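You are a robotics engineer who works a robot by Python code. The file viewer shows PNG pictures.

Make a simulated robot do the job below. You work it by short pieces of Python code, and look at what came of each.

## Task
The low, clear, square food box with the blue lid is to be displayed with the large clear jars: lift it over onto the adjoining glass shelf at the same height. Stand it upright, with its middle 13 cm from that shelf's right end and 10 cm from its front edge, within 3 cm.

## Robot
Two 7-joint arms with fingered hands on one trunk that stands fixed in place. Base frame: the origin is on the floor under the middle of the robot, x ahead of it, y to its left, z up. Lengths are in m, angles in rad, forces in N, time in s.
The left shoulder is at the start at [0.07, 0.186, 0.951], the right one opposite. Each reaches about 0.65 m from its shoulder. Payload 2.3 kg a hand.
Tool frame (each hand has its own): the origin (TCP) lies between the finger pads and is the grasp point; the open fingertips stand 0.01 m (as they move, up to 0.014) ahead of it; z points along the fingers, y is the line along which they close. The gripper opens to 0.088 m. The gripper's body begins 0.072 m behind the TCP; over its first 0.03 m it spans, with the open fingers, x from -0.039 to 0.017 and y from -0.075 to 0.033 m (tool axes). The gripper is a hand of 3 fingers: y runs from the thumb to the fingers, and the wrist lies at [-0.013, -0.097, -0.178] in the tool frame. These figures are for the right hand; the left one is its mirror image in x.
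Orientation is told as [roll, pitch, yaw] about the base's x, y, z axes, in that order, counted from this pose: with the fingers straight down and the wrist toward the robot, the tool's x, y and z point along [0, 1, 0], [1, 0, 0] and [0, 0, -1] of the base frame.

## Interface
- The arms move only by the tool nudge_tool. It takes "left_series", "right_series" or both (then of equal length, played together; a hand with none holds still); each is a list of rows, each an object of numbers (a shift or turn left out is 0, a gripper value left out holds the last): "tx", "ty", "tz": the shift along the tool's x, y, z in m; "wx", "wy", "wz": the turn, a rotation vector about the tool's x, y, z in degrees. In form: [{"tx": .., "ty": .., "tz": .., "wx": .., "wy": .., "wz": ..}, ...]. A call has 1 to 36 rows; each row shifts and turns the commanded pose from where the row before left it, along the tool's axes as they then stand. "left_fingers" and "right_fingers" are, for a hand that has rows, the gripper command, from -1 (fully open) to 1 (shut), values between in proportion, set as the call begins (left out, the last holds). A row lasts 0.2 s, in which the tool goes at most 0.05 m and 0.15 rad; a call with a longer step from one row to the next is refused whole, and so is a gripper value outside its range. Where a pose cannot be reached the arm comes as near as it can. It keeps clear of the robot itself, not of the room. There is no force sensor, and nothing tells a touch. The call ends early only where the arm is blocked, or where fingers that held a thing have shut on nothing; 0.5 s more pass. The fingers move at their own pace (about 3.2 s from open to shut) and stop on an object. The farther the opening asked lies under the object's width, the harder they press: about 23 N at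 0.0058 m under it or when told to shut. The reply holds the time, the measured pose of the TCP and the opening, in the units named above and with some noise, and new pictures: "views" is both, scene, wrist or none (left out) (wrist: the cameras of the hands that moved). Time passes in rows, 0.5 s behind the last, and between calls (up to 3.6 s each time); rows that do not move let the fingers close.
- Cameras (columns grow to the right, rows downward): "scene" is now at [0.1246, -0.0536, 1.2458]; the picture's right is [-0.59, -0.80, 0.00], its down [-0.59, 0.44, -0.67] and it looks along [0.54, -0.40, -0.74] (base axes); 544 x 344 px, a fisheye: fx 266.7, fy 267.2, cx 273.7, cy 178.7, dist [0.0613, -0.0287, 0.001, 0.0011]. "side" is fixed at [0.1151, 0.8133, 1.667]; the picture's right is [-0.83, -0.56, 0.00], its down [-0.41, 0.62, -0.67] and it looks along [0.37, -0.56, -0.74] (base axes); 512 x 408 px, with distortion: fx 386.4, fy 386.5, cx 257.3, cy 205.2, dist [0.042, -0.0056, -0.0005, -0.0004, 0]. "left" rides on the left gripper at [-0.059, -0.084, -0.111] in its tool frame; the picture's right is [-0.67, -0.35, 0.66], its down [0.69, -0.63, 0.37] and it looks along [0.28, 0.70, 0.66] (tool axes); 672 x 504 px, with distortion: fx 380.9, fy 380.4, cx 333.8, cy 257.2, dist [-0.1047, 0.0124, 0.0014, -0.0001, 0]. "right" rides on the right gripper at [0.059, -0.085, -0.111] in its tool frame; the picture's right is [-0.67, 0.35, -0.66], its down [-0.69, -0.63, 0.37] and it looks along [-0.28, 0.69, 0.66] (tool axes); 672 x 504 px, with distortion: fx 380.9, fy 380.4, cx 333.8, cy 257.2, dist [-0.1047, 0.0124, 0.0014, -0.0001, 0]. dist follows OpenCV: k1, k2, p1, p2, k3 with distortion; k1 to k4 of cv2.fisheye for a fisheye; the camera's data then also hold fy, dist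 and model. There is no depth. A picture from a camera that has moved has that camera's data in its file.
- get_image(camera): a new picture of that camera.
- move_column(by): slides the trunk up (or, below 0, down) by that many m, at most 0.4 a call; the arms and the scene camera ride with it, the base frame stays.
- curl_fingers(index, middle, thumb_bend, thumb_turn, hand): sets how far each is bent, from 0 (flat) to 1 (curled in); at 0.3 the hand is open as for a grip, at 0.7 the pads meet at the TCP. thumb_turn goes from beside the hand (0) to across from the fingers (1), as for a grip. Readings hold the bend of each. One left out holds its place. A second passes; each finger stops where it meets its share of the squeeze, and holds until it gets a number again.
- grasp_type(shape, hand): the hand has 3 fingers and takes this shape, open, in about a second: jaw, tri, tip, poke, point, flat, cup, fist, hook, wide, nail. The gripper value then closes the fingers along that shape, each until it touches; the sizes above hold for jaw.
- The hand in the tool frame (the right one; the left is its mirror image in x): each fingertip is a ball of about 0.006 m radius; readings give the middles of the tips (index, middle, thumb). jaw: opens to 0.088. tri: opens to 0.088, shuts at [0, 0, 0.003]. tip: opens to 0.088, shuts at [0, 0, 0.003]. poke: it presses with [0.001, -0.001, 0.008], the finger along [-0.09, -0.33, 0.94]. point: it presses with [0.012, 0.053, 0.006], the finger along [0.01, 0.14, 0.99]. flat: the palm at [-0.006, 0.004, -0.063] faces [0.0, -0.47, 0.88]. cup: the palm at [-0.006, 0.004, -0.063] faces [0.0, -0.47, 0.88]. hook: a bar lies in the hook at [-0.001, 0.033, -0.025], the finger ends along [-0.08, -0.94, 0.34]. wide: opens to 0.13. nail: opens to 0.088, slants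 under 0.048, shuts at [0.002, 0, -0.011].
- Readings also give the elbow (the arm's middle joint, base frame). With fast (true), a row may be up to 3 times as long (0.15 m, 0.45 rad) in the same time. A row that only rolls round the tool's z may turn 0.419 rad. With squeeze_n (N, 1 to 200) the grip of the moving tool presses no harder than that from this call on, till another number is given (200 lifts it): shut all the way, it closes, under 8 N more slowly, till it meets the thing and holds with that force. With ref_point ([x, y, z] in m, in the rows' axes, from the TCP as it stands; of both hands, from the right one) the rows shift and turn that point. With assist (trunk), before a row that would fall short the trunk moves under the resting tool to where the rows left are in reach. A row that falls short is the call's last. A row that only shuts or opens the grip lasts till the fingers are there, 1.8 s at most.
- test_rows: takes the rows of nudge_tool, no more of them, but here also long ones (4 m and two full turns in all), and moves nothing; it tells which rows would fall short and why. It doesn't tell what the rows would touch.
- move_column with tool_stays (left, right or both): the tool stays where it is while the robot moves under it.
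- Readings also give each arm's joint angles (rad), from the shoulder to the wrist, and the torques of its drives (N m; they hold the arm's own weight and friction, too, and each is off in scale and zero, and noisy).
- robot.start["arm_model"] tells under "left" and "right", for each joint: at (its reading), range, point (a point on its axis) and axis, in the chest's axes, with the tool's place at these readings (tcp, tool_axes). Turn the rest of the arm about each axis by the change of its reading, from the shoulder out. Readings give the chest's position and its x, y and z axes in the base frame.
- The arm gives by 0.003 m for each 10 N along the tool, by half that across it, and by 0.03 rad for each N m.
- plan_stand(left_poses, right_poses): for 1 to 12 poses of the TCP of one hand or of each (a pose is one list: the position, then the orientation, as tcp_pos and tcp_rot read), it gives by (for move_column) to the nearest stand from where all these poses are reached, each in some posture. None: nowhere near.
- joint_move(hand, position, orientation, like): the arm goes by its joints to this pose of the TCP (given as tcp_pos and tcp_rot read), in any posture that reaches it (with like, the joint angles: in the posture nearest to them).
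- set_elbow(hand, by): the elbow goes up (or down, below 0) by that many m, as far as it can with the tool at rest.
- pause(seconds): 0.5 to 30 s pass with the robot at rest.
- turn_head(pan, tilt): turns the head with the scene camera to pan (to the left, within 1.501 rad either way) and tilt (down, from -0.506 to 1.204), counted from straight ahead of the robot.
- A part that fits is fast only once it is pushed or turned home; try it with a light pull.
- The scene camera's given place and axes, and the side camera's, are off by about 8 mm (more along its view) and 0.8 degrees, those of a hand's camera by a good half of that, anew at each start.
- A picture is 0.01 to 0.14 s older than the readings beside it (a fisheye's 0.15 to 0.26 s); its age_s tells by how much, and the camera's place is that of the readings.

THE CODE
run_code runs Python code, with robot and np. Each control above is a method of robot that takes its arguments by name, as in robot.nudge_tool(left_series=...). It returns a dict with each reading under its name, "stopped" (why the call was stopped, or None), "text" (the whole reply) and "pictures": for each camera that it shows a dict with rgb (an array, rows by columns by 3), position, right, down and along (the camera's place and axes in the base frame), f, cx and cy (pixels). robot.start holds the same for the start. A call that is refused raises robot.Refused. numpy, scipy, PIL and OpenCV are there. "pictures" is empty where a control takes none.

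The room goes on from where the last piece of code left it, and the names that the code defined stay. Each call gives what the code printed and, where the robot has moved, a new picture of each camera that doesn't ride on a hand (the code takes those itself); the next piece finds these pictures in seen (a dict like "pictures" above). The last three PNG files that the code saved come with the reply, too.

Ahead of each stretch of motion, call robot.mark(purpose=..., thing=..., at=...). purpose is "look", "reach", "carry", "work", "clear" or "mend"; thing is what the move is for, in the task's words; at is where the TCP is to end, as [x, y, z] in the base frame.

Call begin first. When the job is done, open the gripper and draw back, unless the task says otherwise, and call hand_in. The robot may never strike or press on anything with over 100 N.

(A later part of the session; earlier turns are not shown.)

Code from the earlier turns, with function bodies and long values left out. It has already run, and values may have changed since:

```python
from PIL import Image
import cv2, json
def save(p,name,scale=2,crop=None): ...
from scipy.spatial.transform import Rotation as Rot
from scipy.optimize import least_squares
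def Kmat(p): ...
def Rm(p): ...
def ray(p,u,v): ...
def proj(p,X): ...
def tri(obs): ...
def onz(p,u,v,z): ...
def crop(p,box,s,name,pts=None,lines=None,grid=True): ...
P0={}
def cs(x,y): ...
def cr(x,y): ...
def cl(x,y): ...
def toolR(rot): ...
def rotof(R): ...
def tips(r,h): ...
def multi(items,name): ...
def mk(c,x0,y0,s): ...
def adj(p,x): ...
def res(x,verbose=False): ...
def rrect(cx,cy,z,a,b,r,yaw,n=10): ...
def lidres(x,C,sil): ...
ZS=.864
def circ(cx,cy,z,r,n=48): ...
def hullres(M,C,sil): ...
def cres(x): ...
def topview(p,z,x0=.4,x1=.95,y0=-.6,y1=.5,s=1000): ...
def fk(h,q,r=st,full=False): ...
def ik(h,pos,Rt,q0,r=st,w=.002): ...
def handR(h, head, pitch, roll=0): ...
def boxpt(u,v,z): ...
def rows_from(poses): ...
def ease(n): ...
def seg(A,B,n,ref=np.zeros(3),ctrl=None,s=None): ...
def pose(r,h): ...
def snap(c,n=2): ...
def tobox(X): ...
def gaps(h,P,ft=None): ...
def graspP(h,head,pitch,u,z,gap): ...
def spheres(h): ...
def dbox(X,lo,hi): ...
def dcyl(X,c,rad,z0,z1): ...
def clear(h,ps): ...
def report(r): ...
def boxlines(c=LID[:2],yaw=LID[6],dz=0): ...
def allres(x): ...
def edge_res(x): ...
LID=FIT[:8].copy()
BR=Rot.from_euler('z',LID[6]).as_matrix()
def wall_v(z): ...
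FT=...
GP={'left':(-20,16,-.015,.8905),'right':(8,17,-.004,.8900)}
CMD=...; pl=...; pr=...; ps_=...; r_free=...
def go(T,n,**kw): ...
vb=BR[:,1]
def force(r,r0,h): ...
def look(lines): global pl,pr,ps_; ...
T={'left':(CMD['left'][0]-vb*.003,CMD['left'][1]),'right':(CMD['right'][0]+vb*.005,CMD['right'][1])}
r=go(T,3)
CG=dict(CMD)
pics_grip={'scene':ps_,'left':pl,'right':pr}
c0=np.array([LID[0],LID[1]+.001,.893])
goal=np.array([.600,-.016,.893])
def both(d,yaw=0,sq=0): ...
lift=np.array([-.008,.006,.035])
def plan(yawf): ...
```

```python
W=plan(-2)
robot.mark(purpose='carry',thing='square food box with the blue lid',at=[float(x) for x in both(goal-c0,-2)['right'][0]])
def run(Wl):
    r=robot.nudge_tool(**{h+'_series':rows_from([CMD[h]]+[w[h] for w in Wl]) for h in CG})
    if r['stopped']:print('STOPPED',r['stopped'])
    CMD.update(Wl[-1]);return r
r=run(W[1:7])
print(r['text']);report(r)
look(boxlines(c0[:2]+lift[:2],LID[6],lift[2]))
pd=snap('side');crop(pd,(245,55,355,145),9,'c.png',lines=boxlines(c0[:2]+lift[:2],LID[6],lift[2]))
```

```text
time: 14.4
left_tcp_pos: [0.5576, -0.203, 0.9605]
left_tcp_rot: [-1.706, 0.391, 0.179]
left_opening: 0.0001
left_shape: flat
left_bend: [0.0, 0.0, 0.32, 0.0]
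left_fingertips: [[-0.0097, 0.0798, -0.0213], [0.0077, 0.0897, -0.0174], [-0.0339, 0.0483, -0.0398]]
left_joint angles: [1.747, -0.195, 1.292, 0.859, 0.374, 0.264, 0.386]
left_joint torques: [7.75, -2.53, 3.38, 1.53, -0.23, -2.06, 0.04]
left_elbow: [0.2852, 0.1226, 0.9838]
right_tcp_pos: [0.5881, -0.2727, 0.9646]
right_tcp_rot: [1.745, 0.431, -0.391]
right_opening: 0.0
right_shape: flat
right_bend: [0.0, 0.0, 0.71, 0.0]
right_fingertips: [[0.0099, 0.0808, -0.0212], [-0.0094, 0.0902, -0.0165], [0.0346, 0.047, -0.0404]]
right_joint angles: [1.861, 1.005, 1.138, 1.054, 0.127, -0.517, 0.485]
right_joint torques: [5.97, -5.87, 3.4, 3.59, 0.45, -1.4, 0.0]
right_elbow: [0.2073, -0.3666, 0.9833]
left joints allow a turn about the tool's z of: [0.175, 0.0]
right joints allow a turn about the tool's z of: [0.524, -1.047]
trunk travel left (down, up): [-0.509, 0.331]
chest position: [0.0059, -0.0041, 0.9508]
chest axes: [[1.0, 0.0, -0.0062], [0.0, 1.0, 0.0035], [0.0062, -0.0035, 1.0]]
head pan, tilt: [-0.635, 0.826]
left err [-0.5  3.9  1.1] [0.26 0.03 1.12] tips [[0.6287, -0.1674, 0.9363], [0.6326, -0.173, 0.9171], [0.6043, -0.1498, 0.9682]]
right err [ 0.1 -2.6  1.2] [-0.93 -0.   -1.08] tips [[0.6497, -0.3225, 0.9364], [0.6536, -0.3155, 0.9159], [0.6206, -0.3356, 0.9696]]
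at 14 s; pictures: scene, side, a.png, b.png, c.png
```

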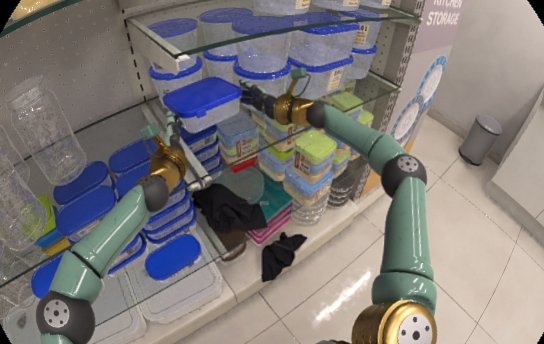

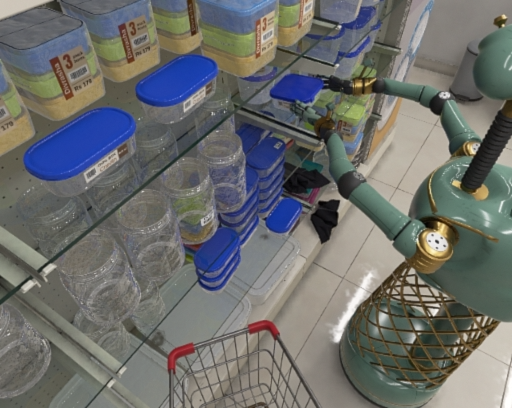

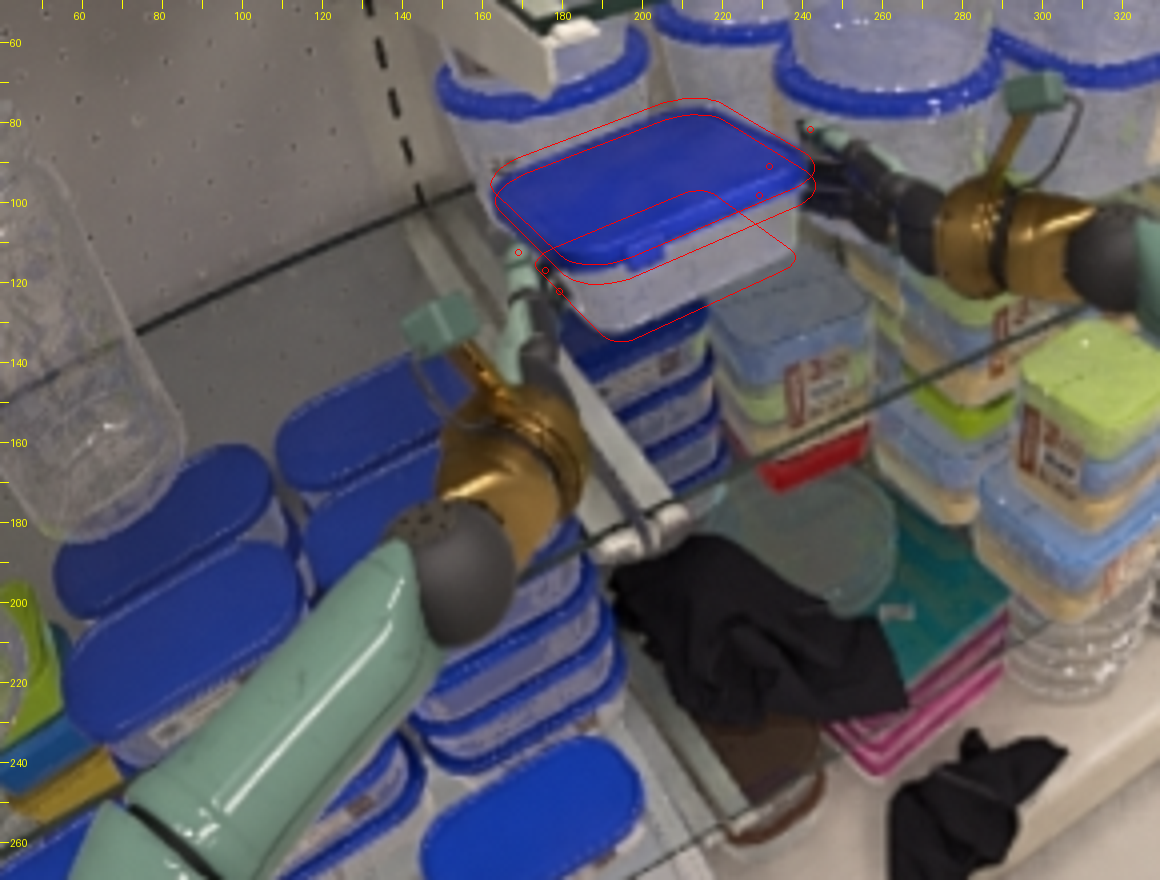

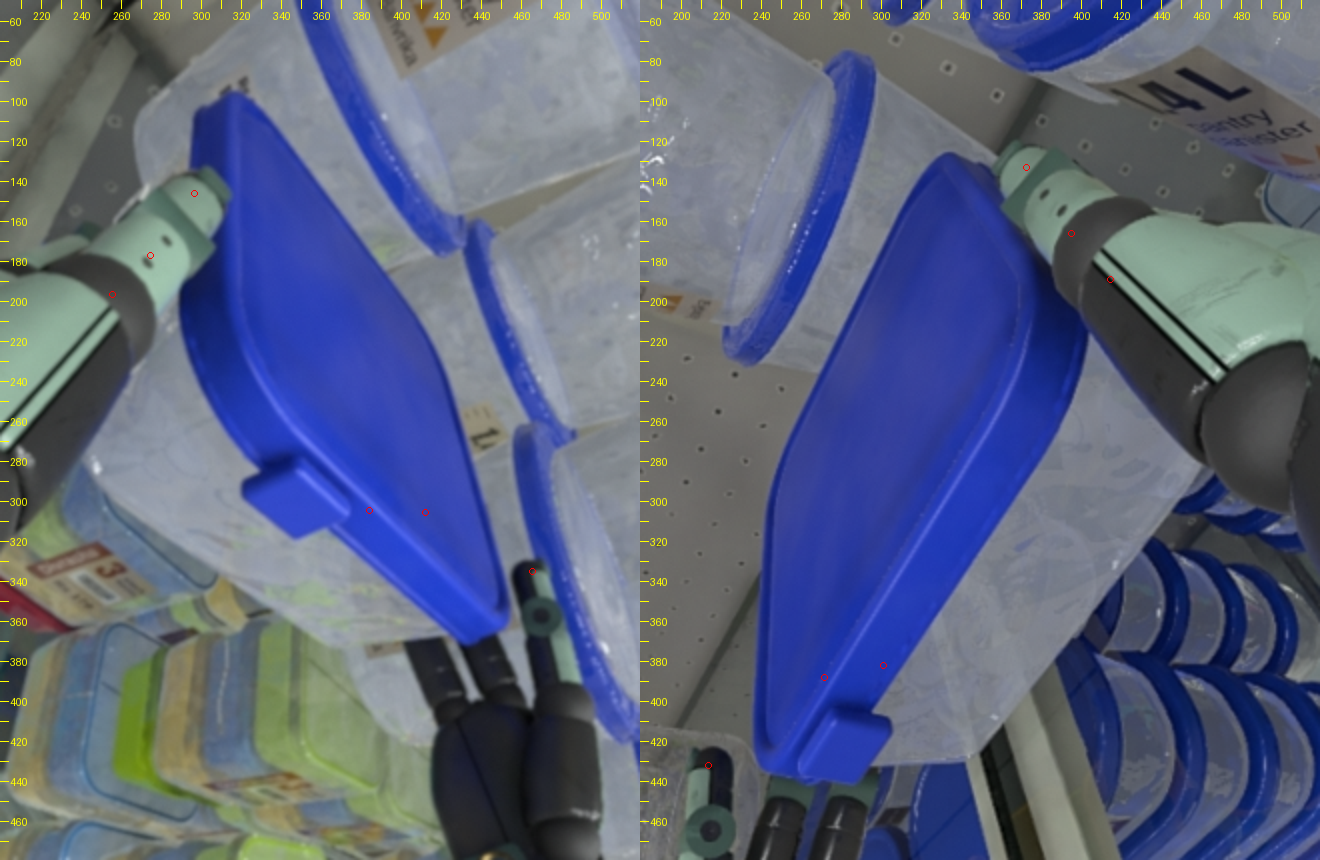

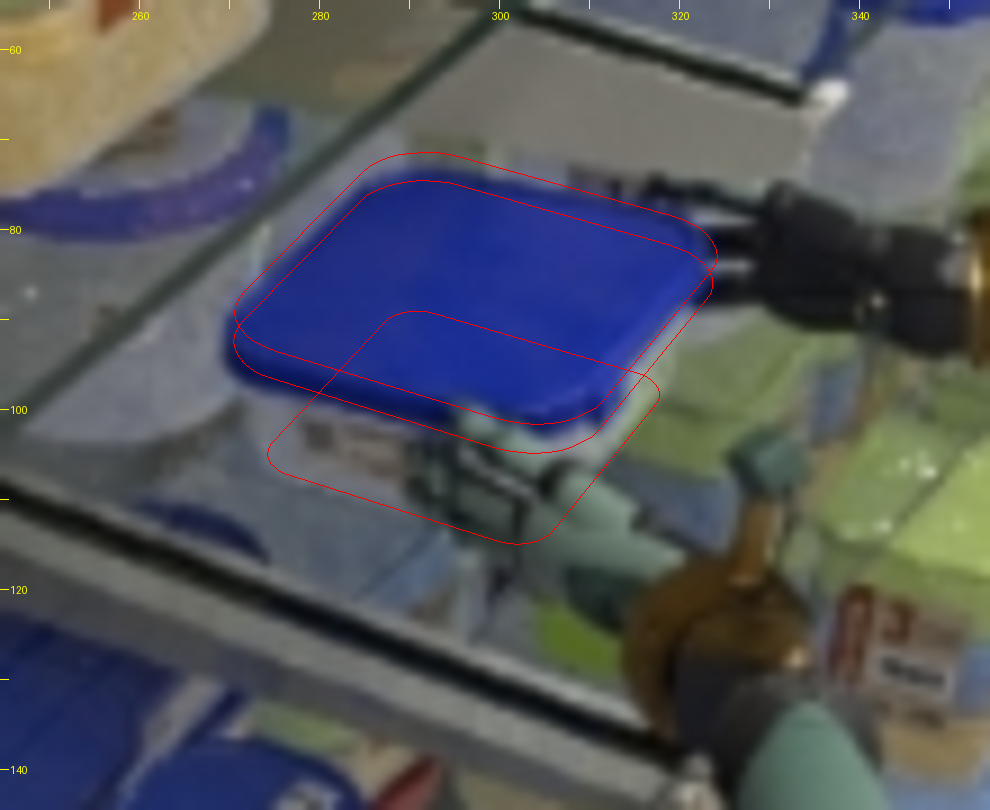

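```python
from scipy.ndimage import map_coordinates
def lidM():
    a,b,r_,h=LID[3],LID[4],LID[5],LID[7];z=LID[2]-.893
    return np.r_[rrect(0,0,z,a-.003,b-.003,r_-.0015,0),rrect(0,0,z-.002,a,b,r_,0),rrect(0,0,z-h,a,b,r_,0)]
def place(M,x):return M@Rot.from_euler('xyz',x[3:6]).as_matrix().T+x[:3]
def blines(x):return [place(L-[0,0,.893],x) for L in boxlines(np.zeros(2),0)]
def fitbox(C,x):
    x=np.array(x,float);M=lidM()
    for it,w in enumerate([2.,1.,.6,.4]):
        ob={}
        for c,p in C.items():
            im=p['rgb'].astype(float);bl=(im[...,2]-im[...,0])/(im[...,2]+im[...,0]+10)
            Q=proj(p,place(M,x));H=Q[cv2.convexHull(Q.astype(np.float32),returnPoints=False).ravel()];H=np.r_[H,H[:1]]
            s=np.r_[0,np.cumsum(np.linalg.norm(np.diff(H,axis=0),axis=1))];o=[]
            ww=w*(12 if c in('left','right') else 5)
            for t in np.linspace(0,s[-1],50,endpoint=False):
                i=np.searchsorted(s,t,'right')-1;e=(H[i+1]-H[i])/(s[i+1]-s[i]);q=H[i]+e*(t-s[i]);n=np.array([e[1],-e[0]]);n*=np.sign(n@(q-H.mean(0)))
                ts=np.arange(-ww,ww,.25);pp=q+ts[:,None]*n;v=map_coordinates(bl,[pp[:,1],pp[:,0]],order=1)
                if v[0]>.4 and v[-1]<.17:
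                    k=np.argmax(v<(.27));o.append((c,*pp[k]))
            ob[c]=o
        f=least_squares(lambda y:hullres(place(M,y),C,ob),x,loss='cauchy',f_scale=1.5,x_scale=[.01]*3+[.1]*3);x=f.x
    print('box',x[:3].round(4),np.degrees(x[3:]).round(1),{c:len(o) for c,o in ob.items()},np.median(abs(f.fun)).round(2))
    return x
xg=fitbox(pics_grip,np.r_[c0,0,0,LID[6]])
xl=fitbox({'scene':ps_,'left':pl,'right':pr,'side':pd},np.r_[c0+lift,0,.1,LID[6]])
print(blines(xl)[2][:,2].min())
```

```text
box [ 0.6615 -0.2521  0.8922] [ 0.  -0.5  3. ] {'scene': 44, 'left': 36, 'right': 37} 0.48
box [ 0.651  -0.2439  0.9268] [-0.6  5.   3.7] {'scene': 38, 'left': 40, 'right': 37, 'side': 43} 0.37
0.8921316394409243
at 14 s; pictures: none, as the robot has not moved
```

```python
dd=goal-c0
W2=[both(np.r_[(lift+(dd-lift)*s)[:2],.035+.008*np.sin(np.pi*s)-.013*s**6],-2*s,.001) for s in ease(20)[1:]]
print({h:clear(h,[w[h] for w in W2]) for h in CG})
r=run(W2)
print(r['text']);report(r)
pd=snap('side');ps_,pl,pr=snap('scene'),snap('left'),snap('right')
try: xc=fitbox({'scene':ps_,'left':pl,'right':pr,'side':pd},np.r_[goal+[0,0,.021],0,.1,.03])
except Exception as e: print(e);xc=np.r_[goal+[0,0,.021],0,.1,.03]
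look(blines(xc));print(blines(xc)[2][:,2].min())
```

```text
{'left': {'glass': 0.027, 'upR': 0.066, 'brk': 0.038, 'upL': 0.133, 'can': 0.181, 'jar1': 0.097, 'jar2': 0.099}, 'right': {'glass': 0.027, 'upR': 0.043, 'brk': 0.024, 'upL': 0.143, 'can': 0.033, 'jar1': 0.172, 'jar2': 0.254}}
time: 19.1
left_tcp_pos: [0.508, 0.0314, 0.9446]
left_tcp_rot: [-1.702, 0.393, 0.15]
left_opening: 0.0001
left_shape: flat
left_bend: [0.0, 0.0, 0.32, 0.0]
left_fingertips: [[-0.0097, 0.0798, -0.0213], [0.0092, 0.089, -0.0169], [-0.0339, 0.0483, -0.0398]]
left_joint angles: [1.749, 0.873, 1.34, 1.848, 0.141, 0.182, 0.354]
left_joint torques: [6.23, -3.33, 4.64, 2.13, -0.19, -2.09, 0.03]
left_elbow: [0.2341, 0.3462, 0.9738]
right_tcp_pos: [0.5356, -0.0408, 0.9517]
right_tcp_rot: [1.749, 0.429, -0.425]
right_opening: 0.0
right_shape: flat
right_bend: [0.0, 0.0, 0.71, 0.0]
right_fingertips: [[0.0099, 0.0808, -0.0212], [-0.0088, 0.0888, -0.0159], [0.0346, 0.047, -0.0404]]
right_joint angles: [1.847, 0.761, 1.229, 1.901, 0.052, 0.602, 0.634]
right_joint torques: [6.26, -4.97, 3.8, 3.01, -0.69, -1.17, -0.02]
right_elbow: [0.2477, -0.3284, 0.9917]
left joints allow a turn about the tool's z of: [0.873, -1.571]
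right joints allow a turn about the tool's z of: [1.92, -2.269]
trunk travel left (down, up): [-0.509, 0.331]
chest position: [0.0067, 0.0006, 0.9519]
chest axes: [[1.0, 0.0, -0.0057], [0.0, 1.0, 0.0], [0.0057, 0.0, 1.0]]
head pan, tilt: [-0.635, 0.826]
left err [-0.3  6.2 -1.8] [0.45 0.16 1.37] tips [[0.5801, 0.0649, 0.9203], [0.5827, 0.0584, 0.9], [0.5563, 0.0831, 0.9523]]
right err [-0.4 -1.8  1.3] [-0.79 -0.16 -1.12] tips [[0.5955, -0.0927, 0.9235], [0.599, -0.085, 0.9043], [0.5658, -0.1048, 0.9566]]
box [ 0.5984 -0.0131  0.9138] [-1.6  5.7  2.2] {'scene': 38, 'left': 42, 'right': 39, 'side': 34} 0.48
0.8776968168552642
at 19 s; pictures: scene, side, a.png, b.png
```

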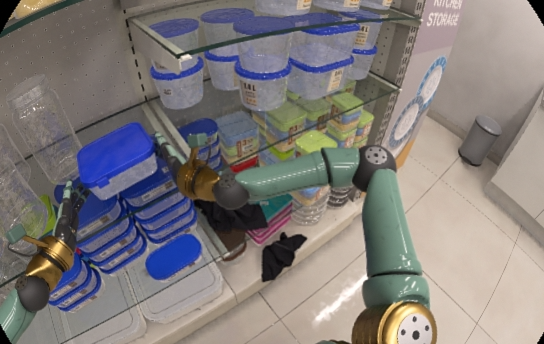

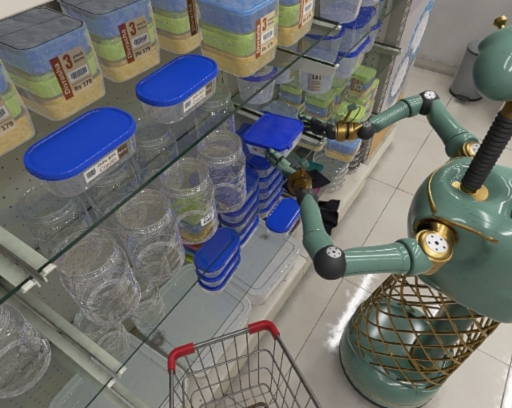

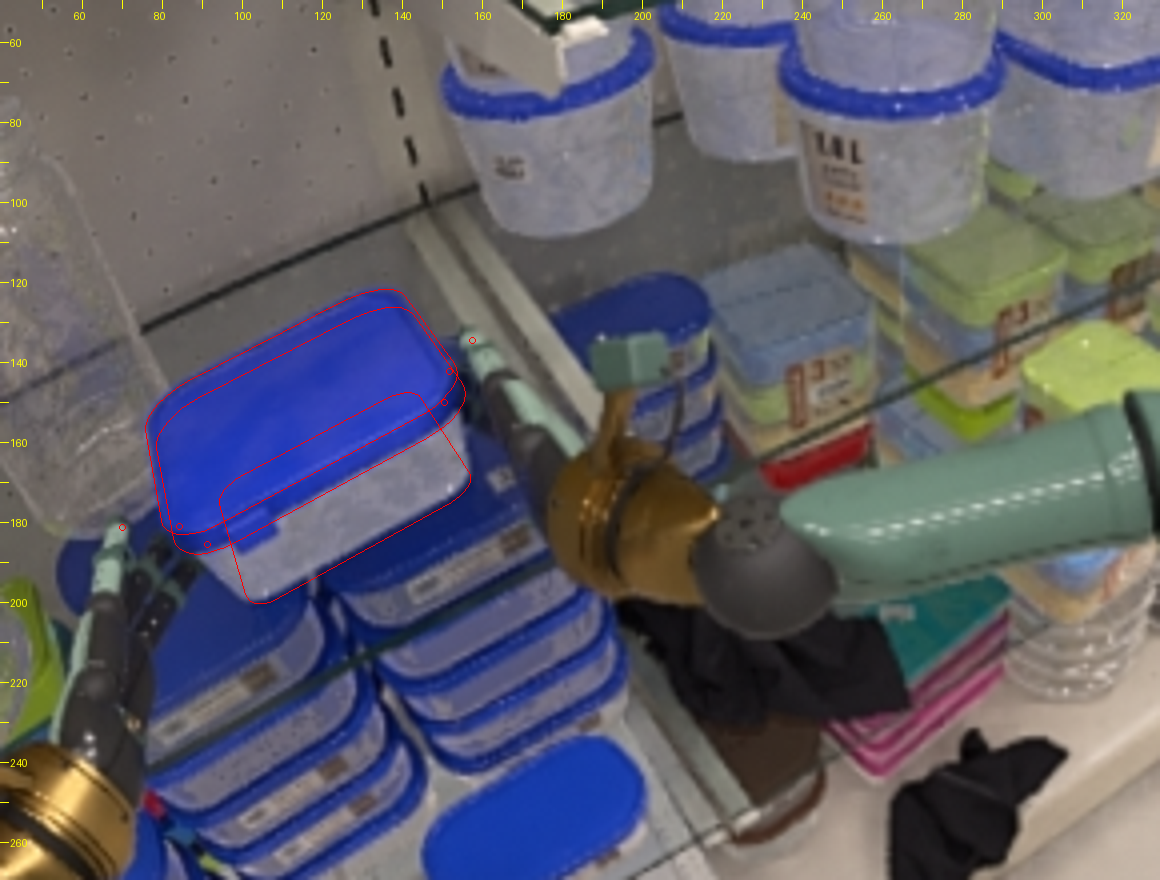

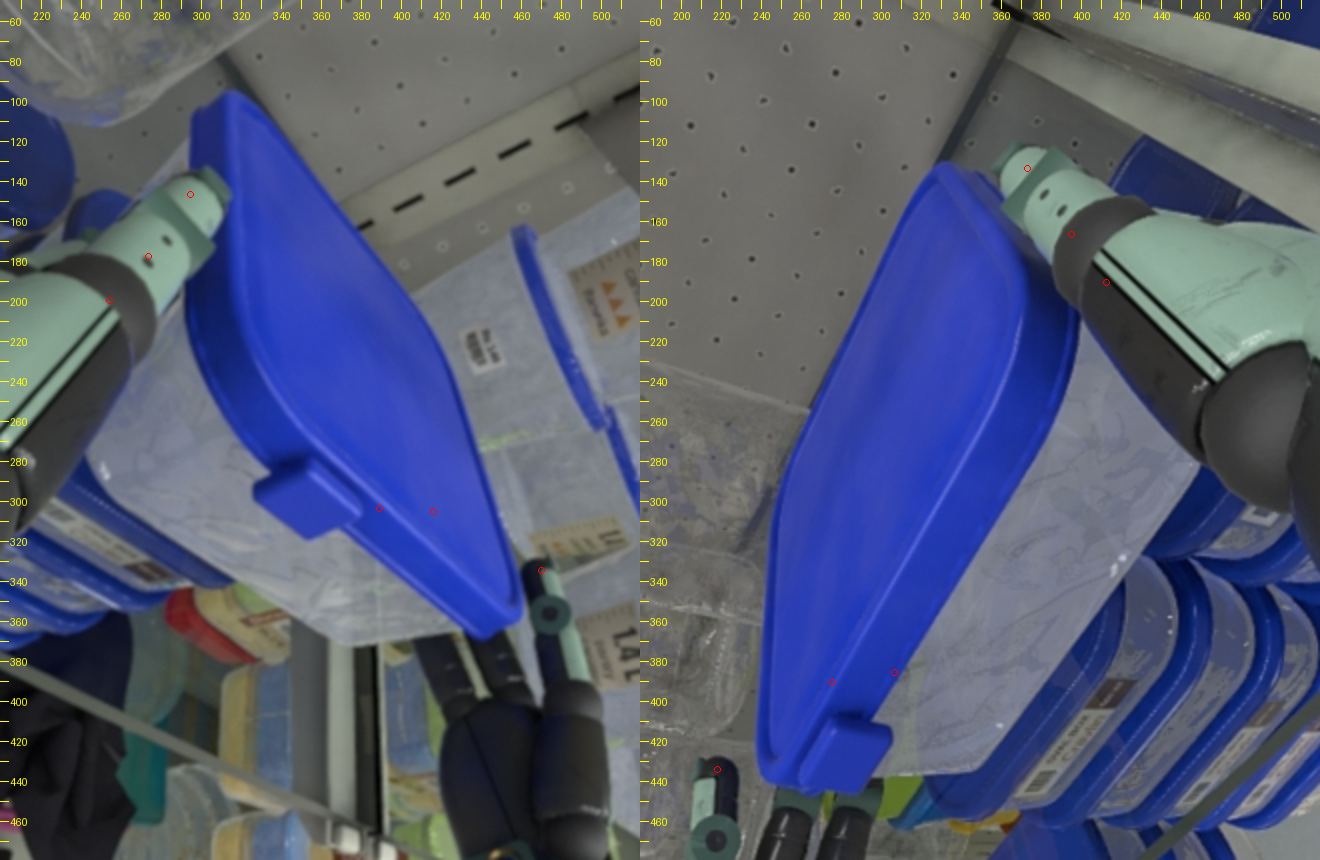

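```python
T={'left':(CMD['left'][0]+[.002,-.002,-.0205],CMD['left'][1]),'right':(CMD['right'][0]+[.002,-.004,-.023],CMD['right'][1])}
r=go(T,6)
print(r['text']);report(r)
pd=snap('side');ps_,pl,pr=snap('scene'),snap('left'),snap('right')
xc=fitbox({'scene':ps_,'left':pl,'right':pr,'side':pd},np.r_[goal,0,0,.03])
look(blines(xc))
```

```text
time: 21.2
left_tcp_pos: [0.5084, 0.0301, 0.9251]
left_tcp_rot: [-1.702, 0.393, 0.148]
left_opening: 0.0001
left_shape: flat
left_bend: [0.0, 0.01, 0.32, 0.0]
left_fingertips: [[-0.0097, 0.0798, -0.0213], [0.0092, 0.0874, -0.0156], [-0.0339, 0.0483, -0.0398]]
left_joint angles: [1.62, 0.864, 1.419, 1.826, 0.073, 0.18, 0.34]
left_joint torques: [6.11, -2.99, 4.53, 2.69, -0.21, -2.22, 0.07]
left_elbow: [0.2334, 0.344, 0.9534]
right_tcp_pos: [0.5381, -0.0432, 0.9276]
right_tcp_rot: [1.749, 0.425, -0.426]
right_opening: 0.0
right_shape: flat
right_bend: [0.0, 0.0, 0.71, 0.0]
right_fingertips: [[0.0099, 0.0808, -0.0212], [-0.0083, 0.0891, -0.0155], [0.0346, 0.047, -0.0404]]
right_joint angles: [1.744, 0.768, 1.255, 1.881, -0.063, 0.602, 0.668]
right_joint torques: [6.1, -4.66, 3.73, 3.46, -0.68, -1.21, 0.02]
right_elbow: [0.2446, -0.3304, 0.9747]
left joints allow a turn about the tool's z of: [0.698, -1.571]
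right joints allow a turn about the tool's z of: [1.92, -2.094]
trunk travel left (down, up): [-0.509, 0.331]
chest position: [0.0067, 0.0006, 0.9518]
chest axes: [[1.0, 0.0, -0.0057], [0.0, 1.0, 0.0], [0.0057, 0.0, 1.0]]
head pan, tilt: [-0.635, 0.826]
left err [-1.9  6.9 -0.8] [0.45 0.16 1.26] tips [[0.5806, 0.0635, 0.9008], [0.5819, 0.0555, 0.8813], [0.5568, 0.0817, 0.9328]]
right err [ 0.1 -0.2  0.2] [-0.88 -0.37 -1.18] tips [[0.598, -0.0952, 0.8997], [0.6022, -0.0874, 0.8809], [0.5682, -0.1073, 0.9327]]
box [ 0.5995 -0.0178  0.8932] [ 0.1 -0.6  2.8] {'scene': 34, 'left': 43, 'right': 39, 'side': 34} 0.52
at 21 s; pictures: scene, side, a.png, b.png
```

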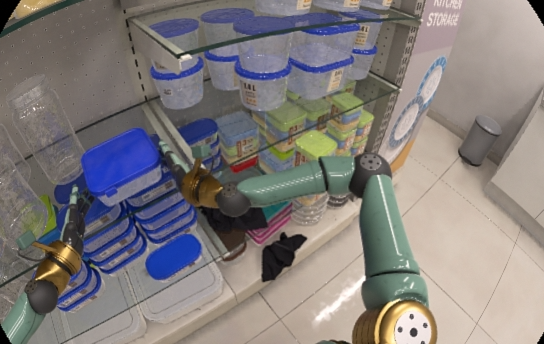

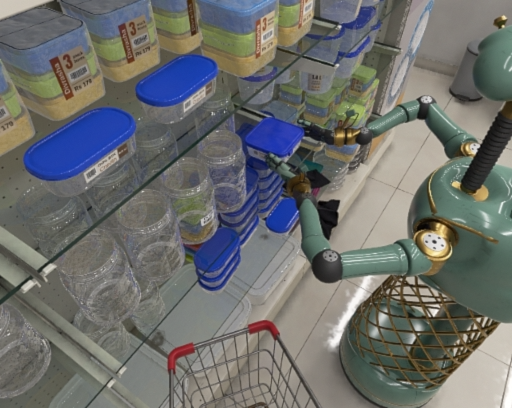

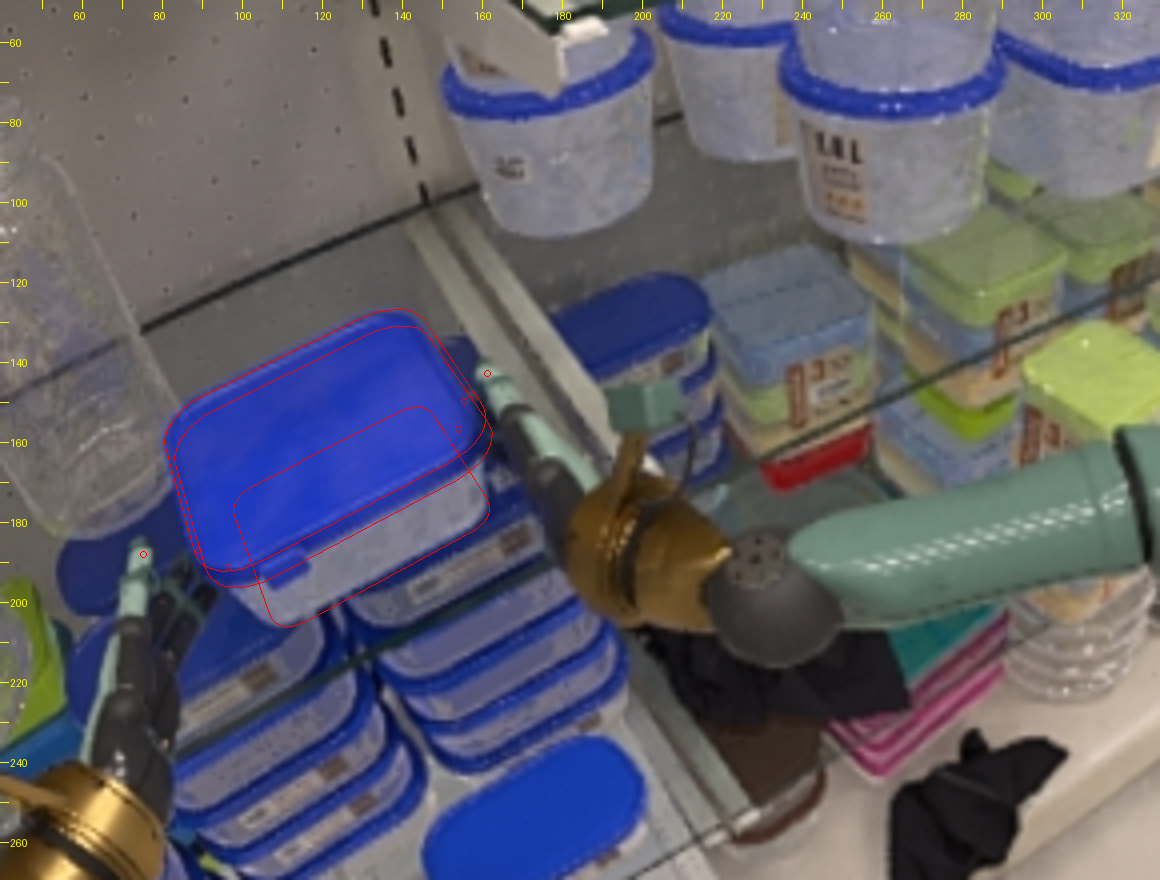

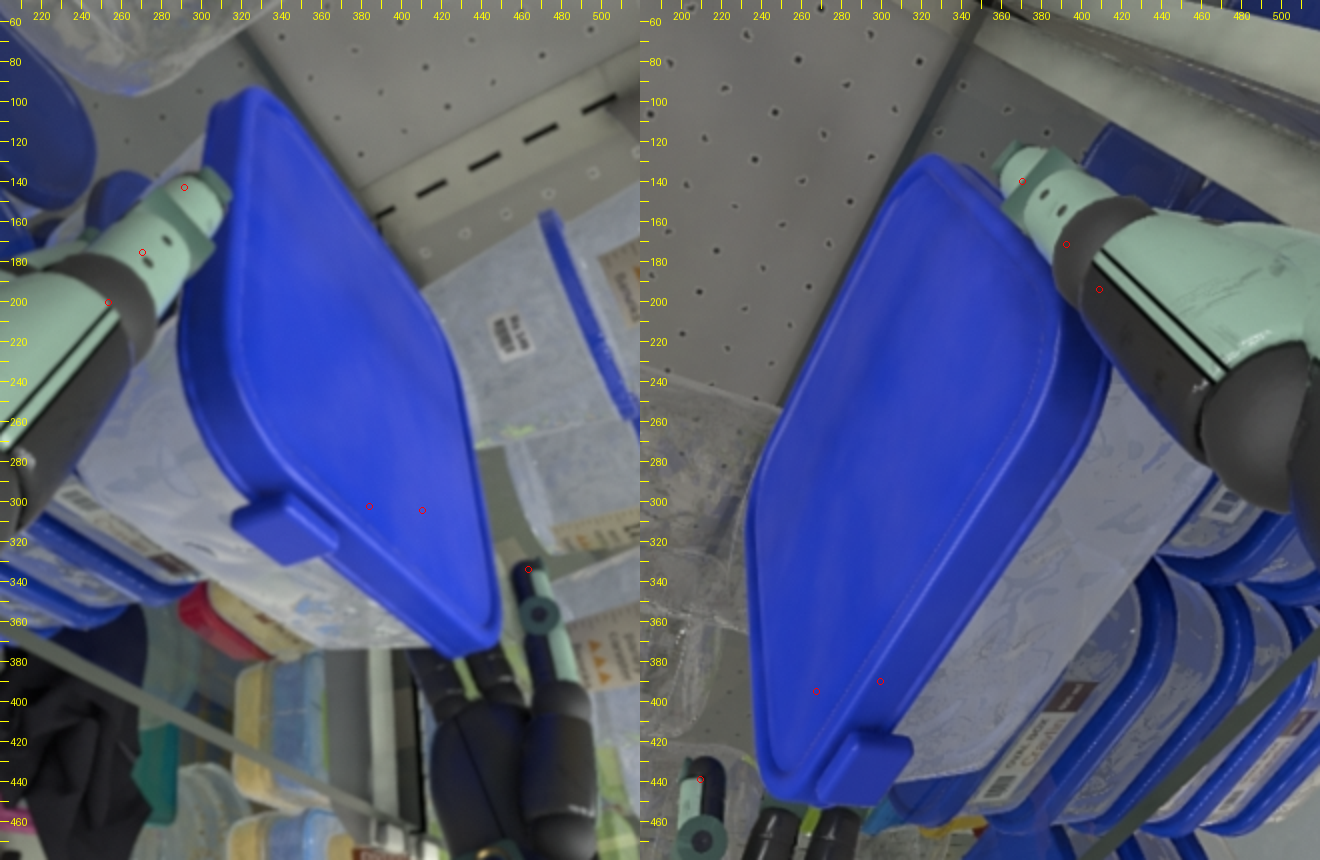

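```python
prof=[(0,.005,0),(0,.012,0),(-.001,.020,0),(-.006,.028,.001),(-.02,.034,.005),(-.042,.038,.012),(-.07,.04,.021),(-.097,.04,.03),(-.118,.04,.036),(-.13,.04,.04)]
W3=[{h:(CMD[h][0]+np.array([dx,dy*(1 if h=='left' else -1),dz]),CMD[h][1]) for h in CG} for dx,dy,dz in prof]
print({h:clear(h,[w[h] for w in W3]) for h in CG})
t=robot.test_rows(**{h+'_series':rows_from([CMD[h]]+[w[h] for w in W3]) for h in CG});print(t['text'])
if 'every row is in reach' in t['text']:
    robot.mark(purpose='clear',thing='square food box with the blue lid',at=[float(x) for x in W3[-1]['right'][0]])
    r=run(W3);print(r['text']);report(r)
    pd=snap('side',3);ps_,pl,pr=snap('scene',3),snap('left'),snap('right')
    xf=fitbox({'scene':ps_,'left':pl,'right':pr,'side':pd},xc)
    print('from front edge',xf[0]-.5,'from right end',xf[1]+.146)
    ed=[np.linspace([.5,-.3,ZS],[.5,.2,ZS],40),np.linspace([.5,-.146,ZS],[.9,-.146,ZS],20)]
    crop(ps_,(0,0,400,344),3,'a.png',lines=blines(xf)+ed)
    crop(pr,(0,0,672,504),2,'b.png',lines=blines(xf)+[np.linspace([.5,-.2,ZS],[.5,.1,ZS],40),ed[1]])
    Image.fromarray(np.hstack([P0['side']['rgb'],pd['rgb']])).resize((1638,653),Image.LANCZOS).save('c.png')
```

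```text
{'left': {'glass': 0.007, 'upR': 0.278, 'brk': 0.256, 'upL': 0.179, 'can': 0.412, 'jar1': 0.089, 'jar2': 0.078}, 'right': {'glass': 0.004, 'upR': 0.095, 'brk': 0.061, 'upL': 0.18, 'can': 0.232, 'jar1': 0.179, 'jar2': 0.263}}
right hand would fall short: row 10 (row 10: joint 4 at its end (1 is at the shoulder); short by 0.011 m and 0.0 rad; the last pose is in reach with the trunk moved by -0.05 m; with assist the robot looks for a place from which the rows are in reach)
left fingertips at the last pose, as now bent (base frame): [[0.453, 0.095, 0.942], [0.454, 0.087, 0.923], [0.428, 0.114, 0.974]]
right fingertips at the last pose, as now bent (base frame): [[0.469, -0.133, 0.94], [0.473, -0.126, 0.921], [0.44, -0.146, 0.972]]
at 21 s; pictures: scene, side
```

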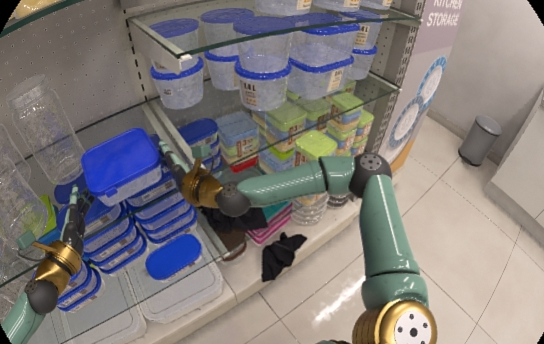

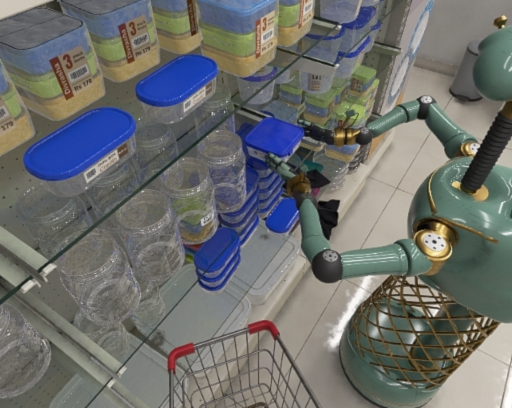

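```python
def out(h,dx,dy,dz):
    sg=1 if h=='left' else -1;s=-dx/.13
    p,Rr=CMD[h];tp=p+Rr@FT[h][:2].mean(0)
    R2=Rot.from_euler('z',-sg*s*(14 if h=='right' else 5),degrees=True).as_matrix()@Rr
    tp=tp+[dx*.95,sg*(dy+(.02*s if h=='right' else 0)),dz]
    return tp-R2@FT[h][:2].mean(0),R2
W3=[{h:out(h,*q) for h in CG} for q in prof]
print({h:clear(h,[w[h] for w in W3]) for h in CG})
t=robot.test_rows(**{h+'_series':rows_from([CMD[h]]+[w[h] for w in W3]) for h in CG});print(t['text'])
if 'every row is in reach' in t['text']:
    robot.mark(purpose='clear',thing='square food box with the blue lid',at=[float(x) for x in W3[-1]['right'][0]])
    r=run(W3);print(r['text']);report(r)
    pd=snap('side',3);ps_,pl,pr=snap('scene',3),snap('left'),snap('right')
    xf=fitbox({'scene':ps_,'left':pl,'right':pr,'side':pd},xc)
    print('from front edge',xf[0]-.5,'from right end',xf[1]+.146)
    ed=[np.linspace([.5,-.3,ZS],[.5,.2,ZS],40),np.linspace([.5,-.146,ZS],[.9,-.146,ZS],20)]
    crop(ps_,(0,0,400,344),3,'a.png',lines=blines(xf)+ed)
    crop(pr,(0,0,672,504),2,'b.png',lines=blines(xf)+[np.linspace([.5,-.2,ZS],[.5,.1,ZS],40),ed[1]])
    Image.fromarray(np.hstack([P0['side']['rgb'],pd['rgb']])).resize((1638,653),Image.LANCZOS).save('c.png')
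```

```text
{'left': {'glass': 0.007, 'upR': 0.278, 'brk': 0.256, 'upL': 0.179, 'can': 0.412, 'jar1': 0.089, 'jar2': 0.078}, 'right': {'glass': 0.004, 'upR': 0.095, 'brk': 0.061, 'upL': 0.18, 'can': 0.228, 'jar1': 0.179, 'jar2': 0.263}}
every row is in reach
left fingertips at the last pose, as now bent (base frame): [[0.46, 0.095, 0.942], [0.46, 0.087, 0.922], [0.437, 0.116, 0.974]]
right fingertips at the last pose, as now bent (base frame): [[0.477, -0.153, 0.94], [0.479, -0.145, 0.921], [0.452, -0.173, 0.972]]
time: 24.4
left_tcp_pos: [0.3824, 0.071, 0.9675]
left_tcp_rot: [-1.717, 0.396, 0.033]
left_opening: 0.0001
left_shape: flat
left_bend: [0.0, 0.0, 0.32, 0.0]
left_fingertips: [[-0.0097, 0.0798, -0.0213], [0.009, 0.0893, -0.0157], [-0.0339, 0.0483, -0.0398]]
left_joint angles: [2.302, 1.325, 0.869, 2.375, 0.267, 0.098, 0.267]
left_joint torques: [3.74, -1.79, 3.03, 0.2, -0.11, -0.06, 0.03]
left_elbow: [0.1374, 0.4032, 0.9898]
right_tcp_pos: [0.4066, -0.1206, 0.9683]
right_tcp_rot: [1.76, 0.438, -0.156]
right_opening: 0.0
right_shape: flat
right_bend: [0.0, 0.0, 0.71, 0.0]
right_fingertips: [[0.0099, 0.0808, -0.0212], [-0.0088, 0.0888, -0.0162], [0.0346, 0.047, -0.0404]]
right_joint angles: [2.728, 1.398, 0.424, 2.316, 0.356, 0.058, 0.227]
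right_joint torques: [2.51, -4.03, 2.86, -0.51, -0.13, -0.01, -0.04]
right_elbow: [0.1067, -0.4099, 0.9899]
left joints allow a turn about the tool's z of: [0.0, -3.142]
right joints allow a turn about the tool's z of: [0.175, 0.0]
trunk travel left (down, up): [-0.509, 0.331]
chest position: [0.0028, -0.0008, 0.9509]
chest axes: [[1.0, 0.0, -0.0033], [0.0, 1.0, 0.0004], [0.0033, -0.0004, 1.0]]
head pan, tilt: [-0.635, 0.826]
left err [-2.5  1.2  1.6] [-0.34  0.26 -0.  ] tips [[0.4577, 0.096, 0.9427], [0.46, 0.0878, 0.9227], [0.4362, 0.1171, 0.9745]]
right err [ 0.9 -1.2  0.9] [-0.08  0.07  0.03] tips [[0.4778, -0.1548, 0.9392], [0.4789, -0.1464, 0.9201], [0.4525, -0.1746, 0.9723]]
box [ 0.5933 -0.0144  0.8924] [-0.  -0.6  2.9] {'scene': 32, 'left': 41, 'right': 47, 'side': 36} 0.49
from front edge 0.0932646241084314 from right end 0.1315510368839712
at 24 s; pictures: scene, side, a.png, b.png, c.png
```

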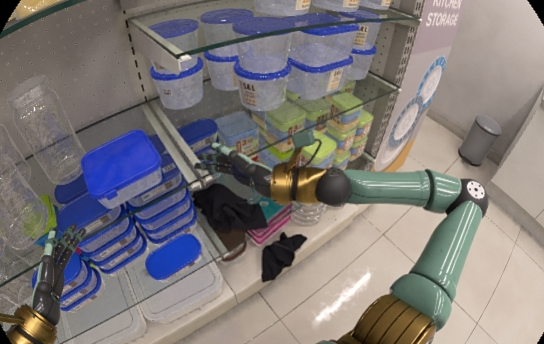

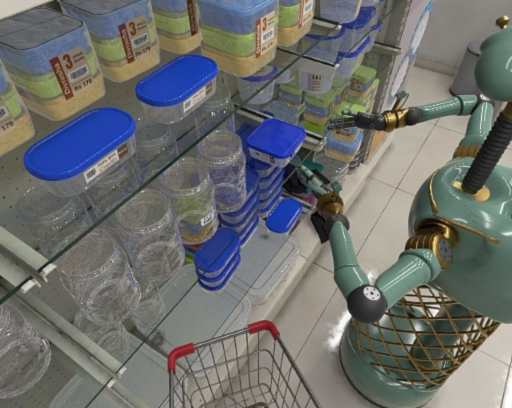

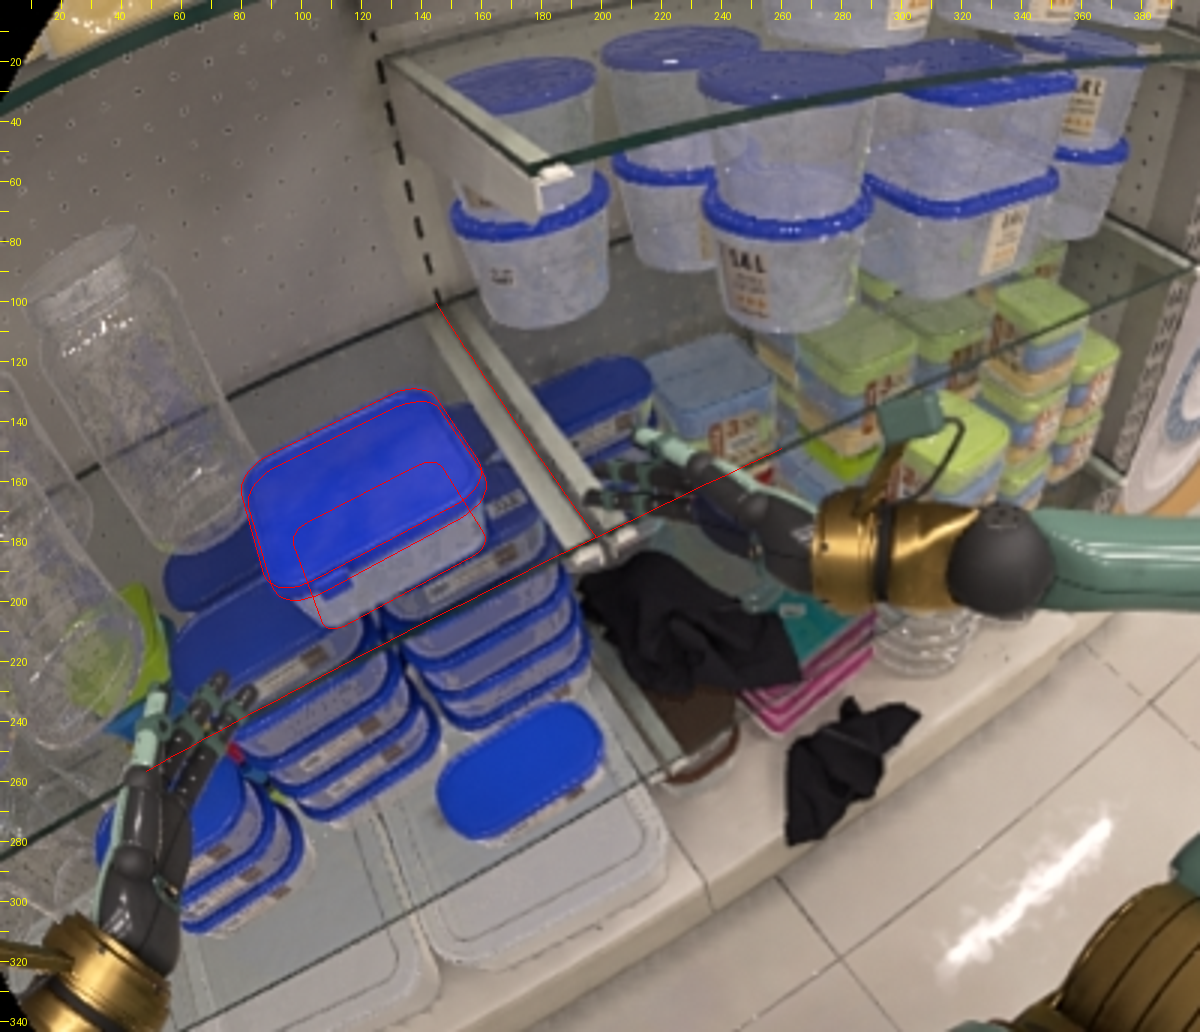

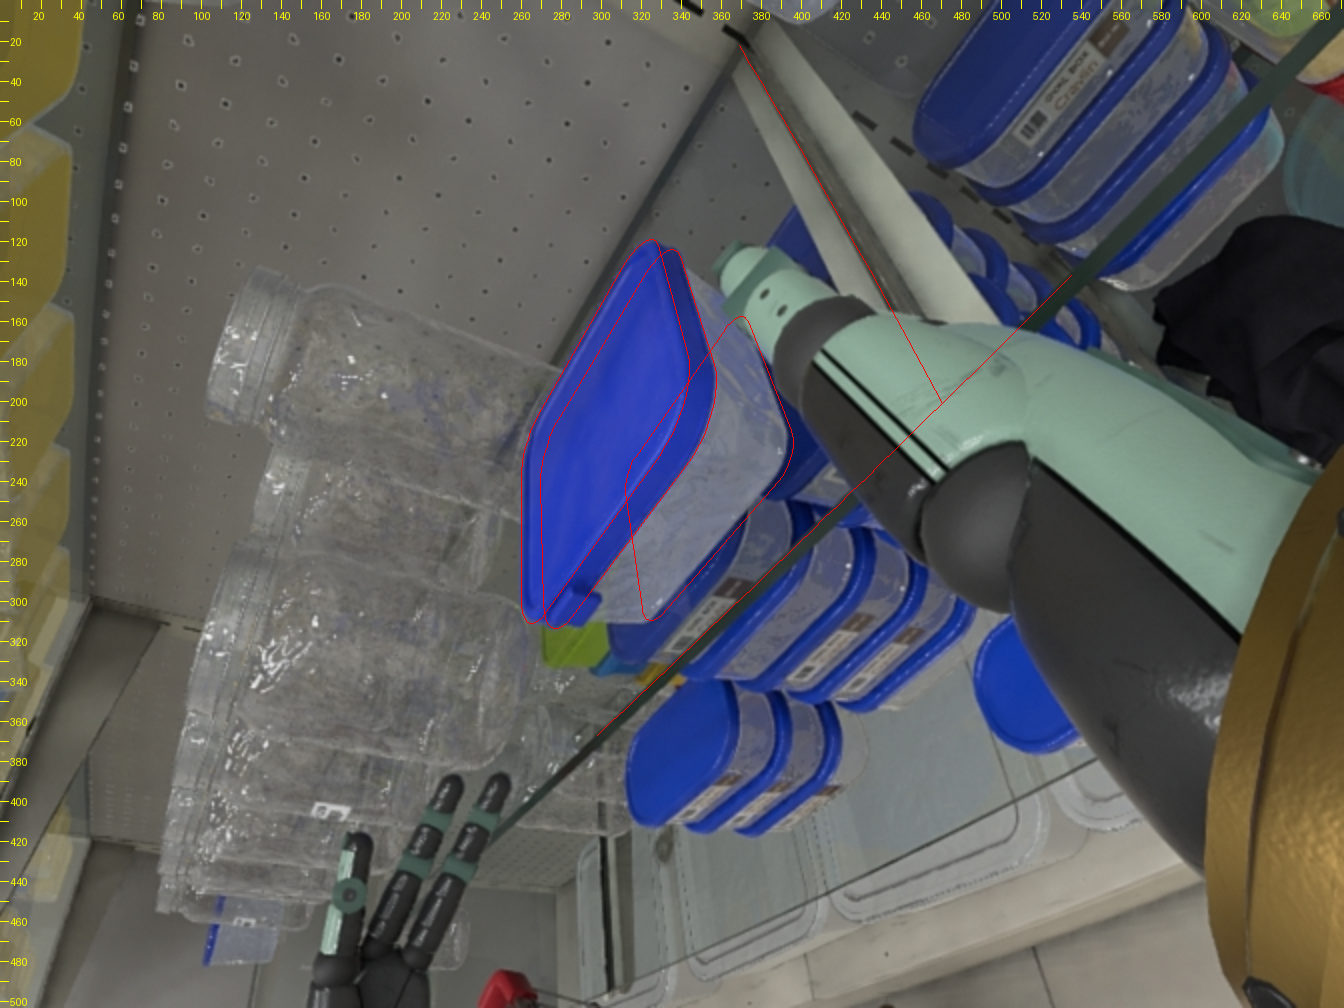

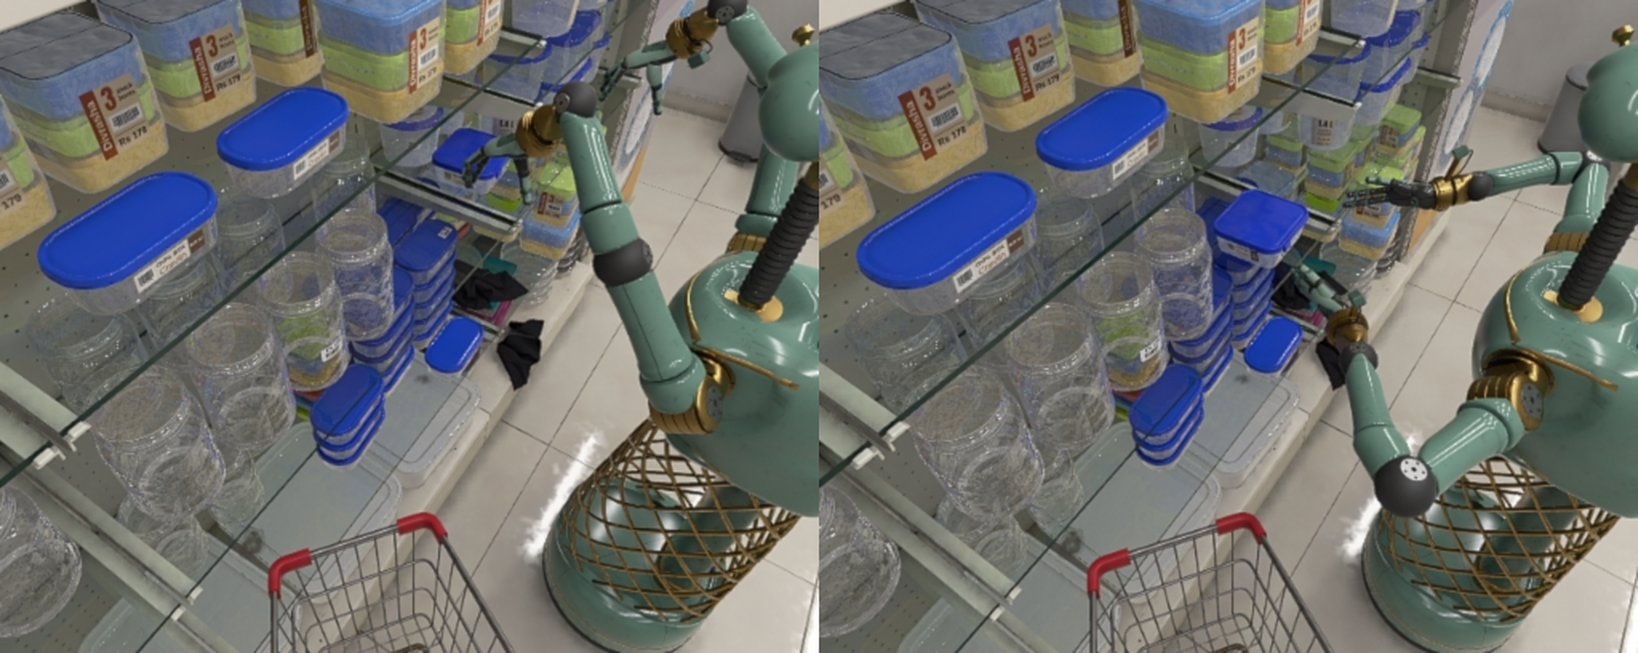

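Request:
hand_in()

```text
Handed in.
```

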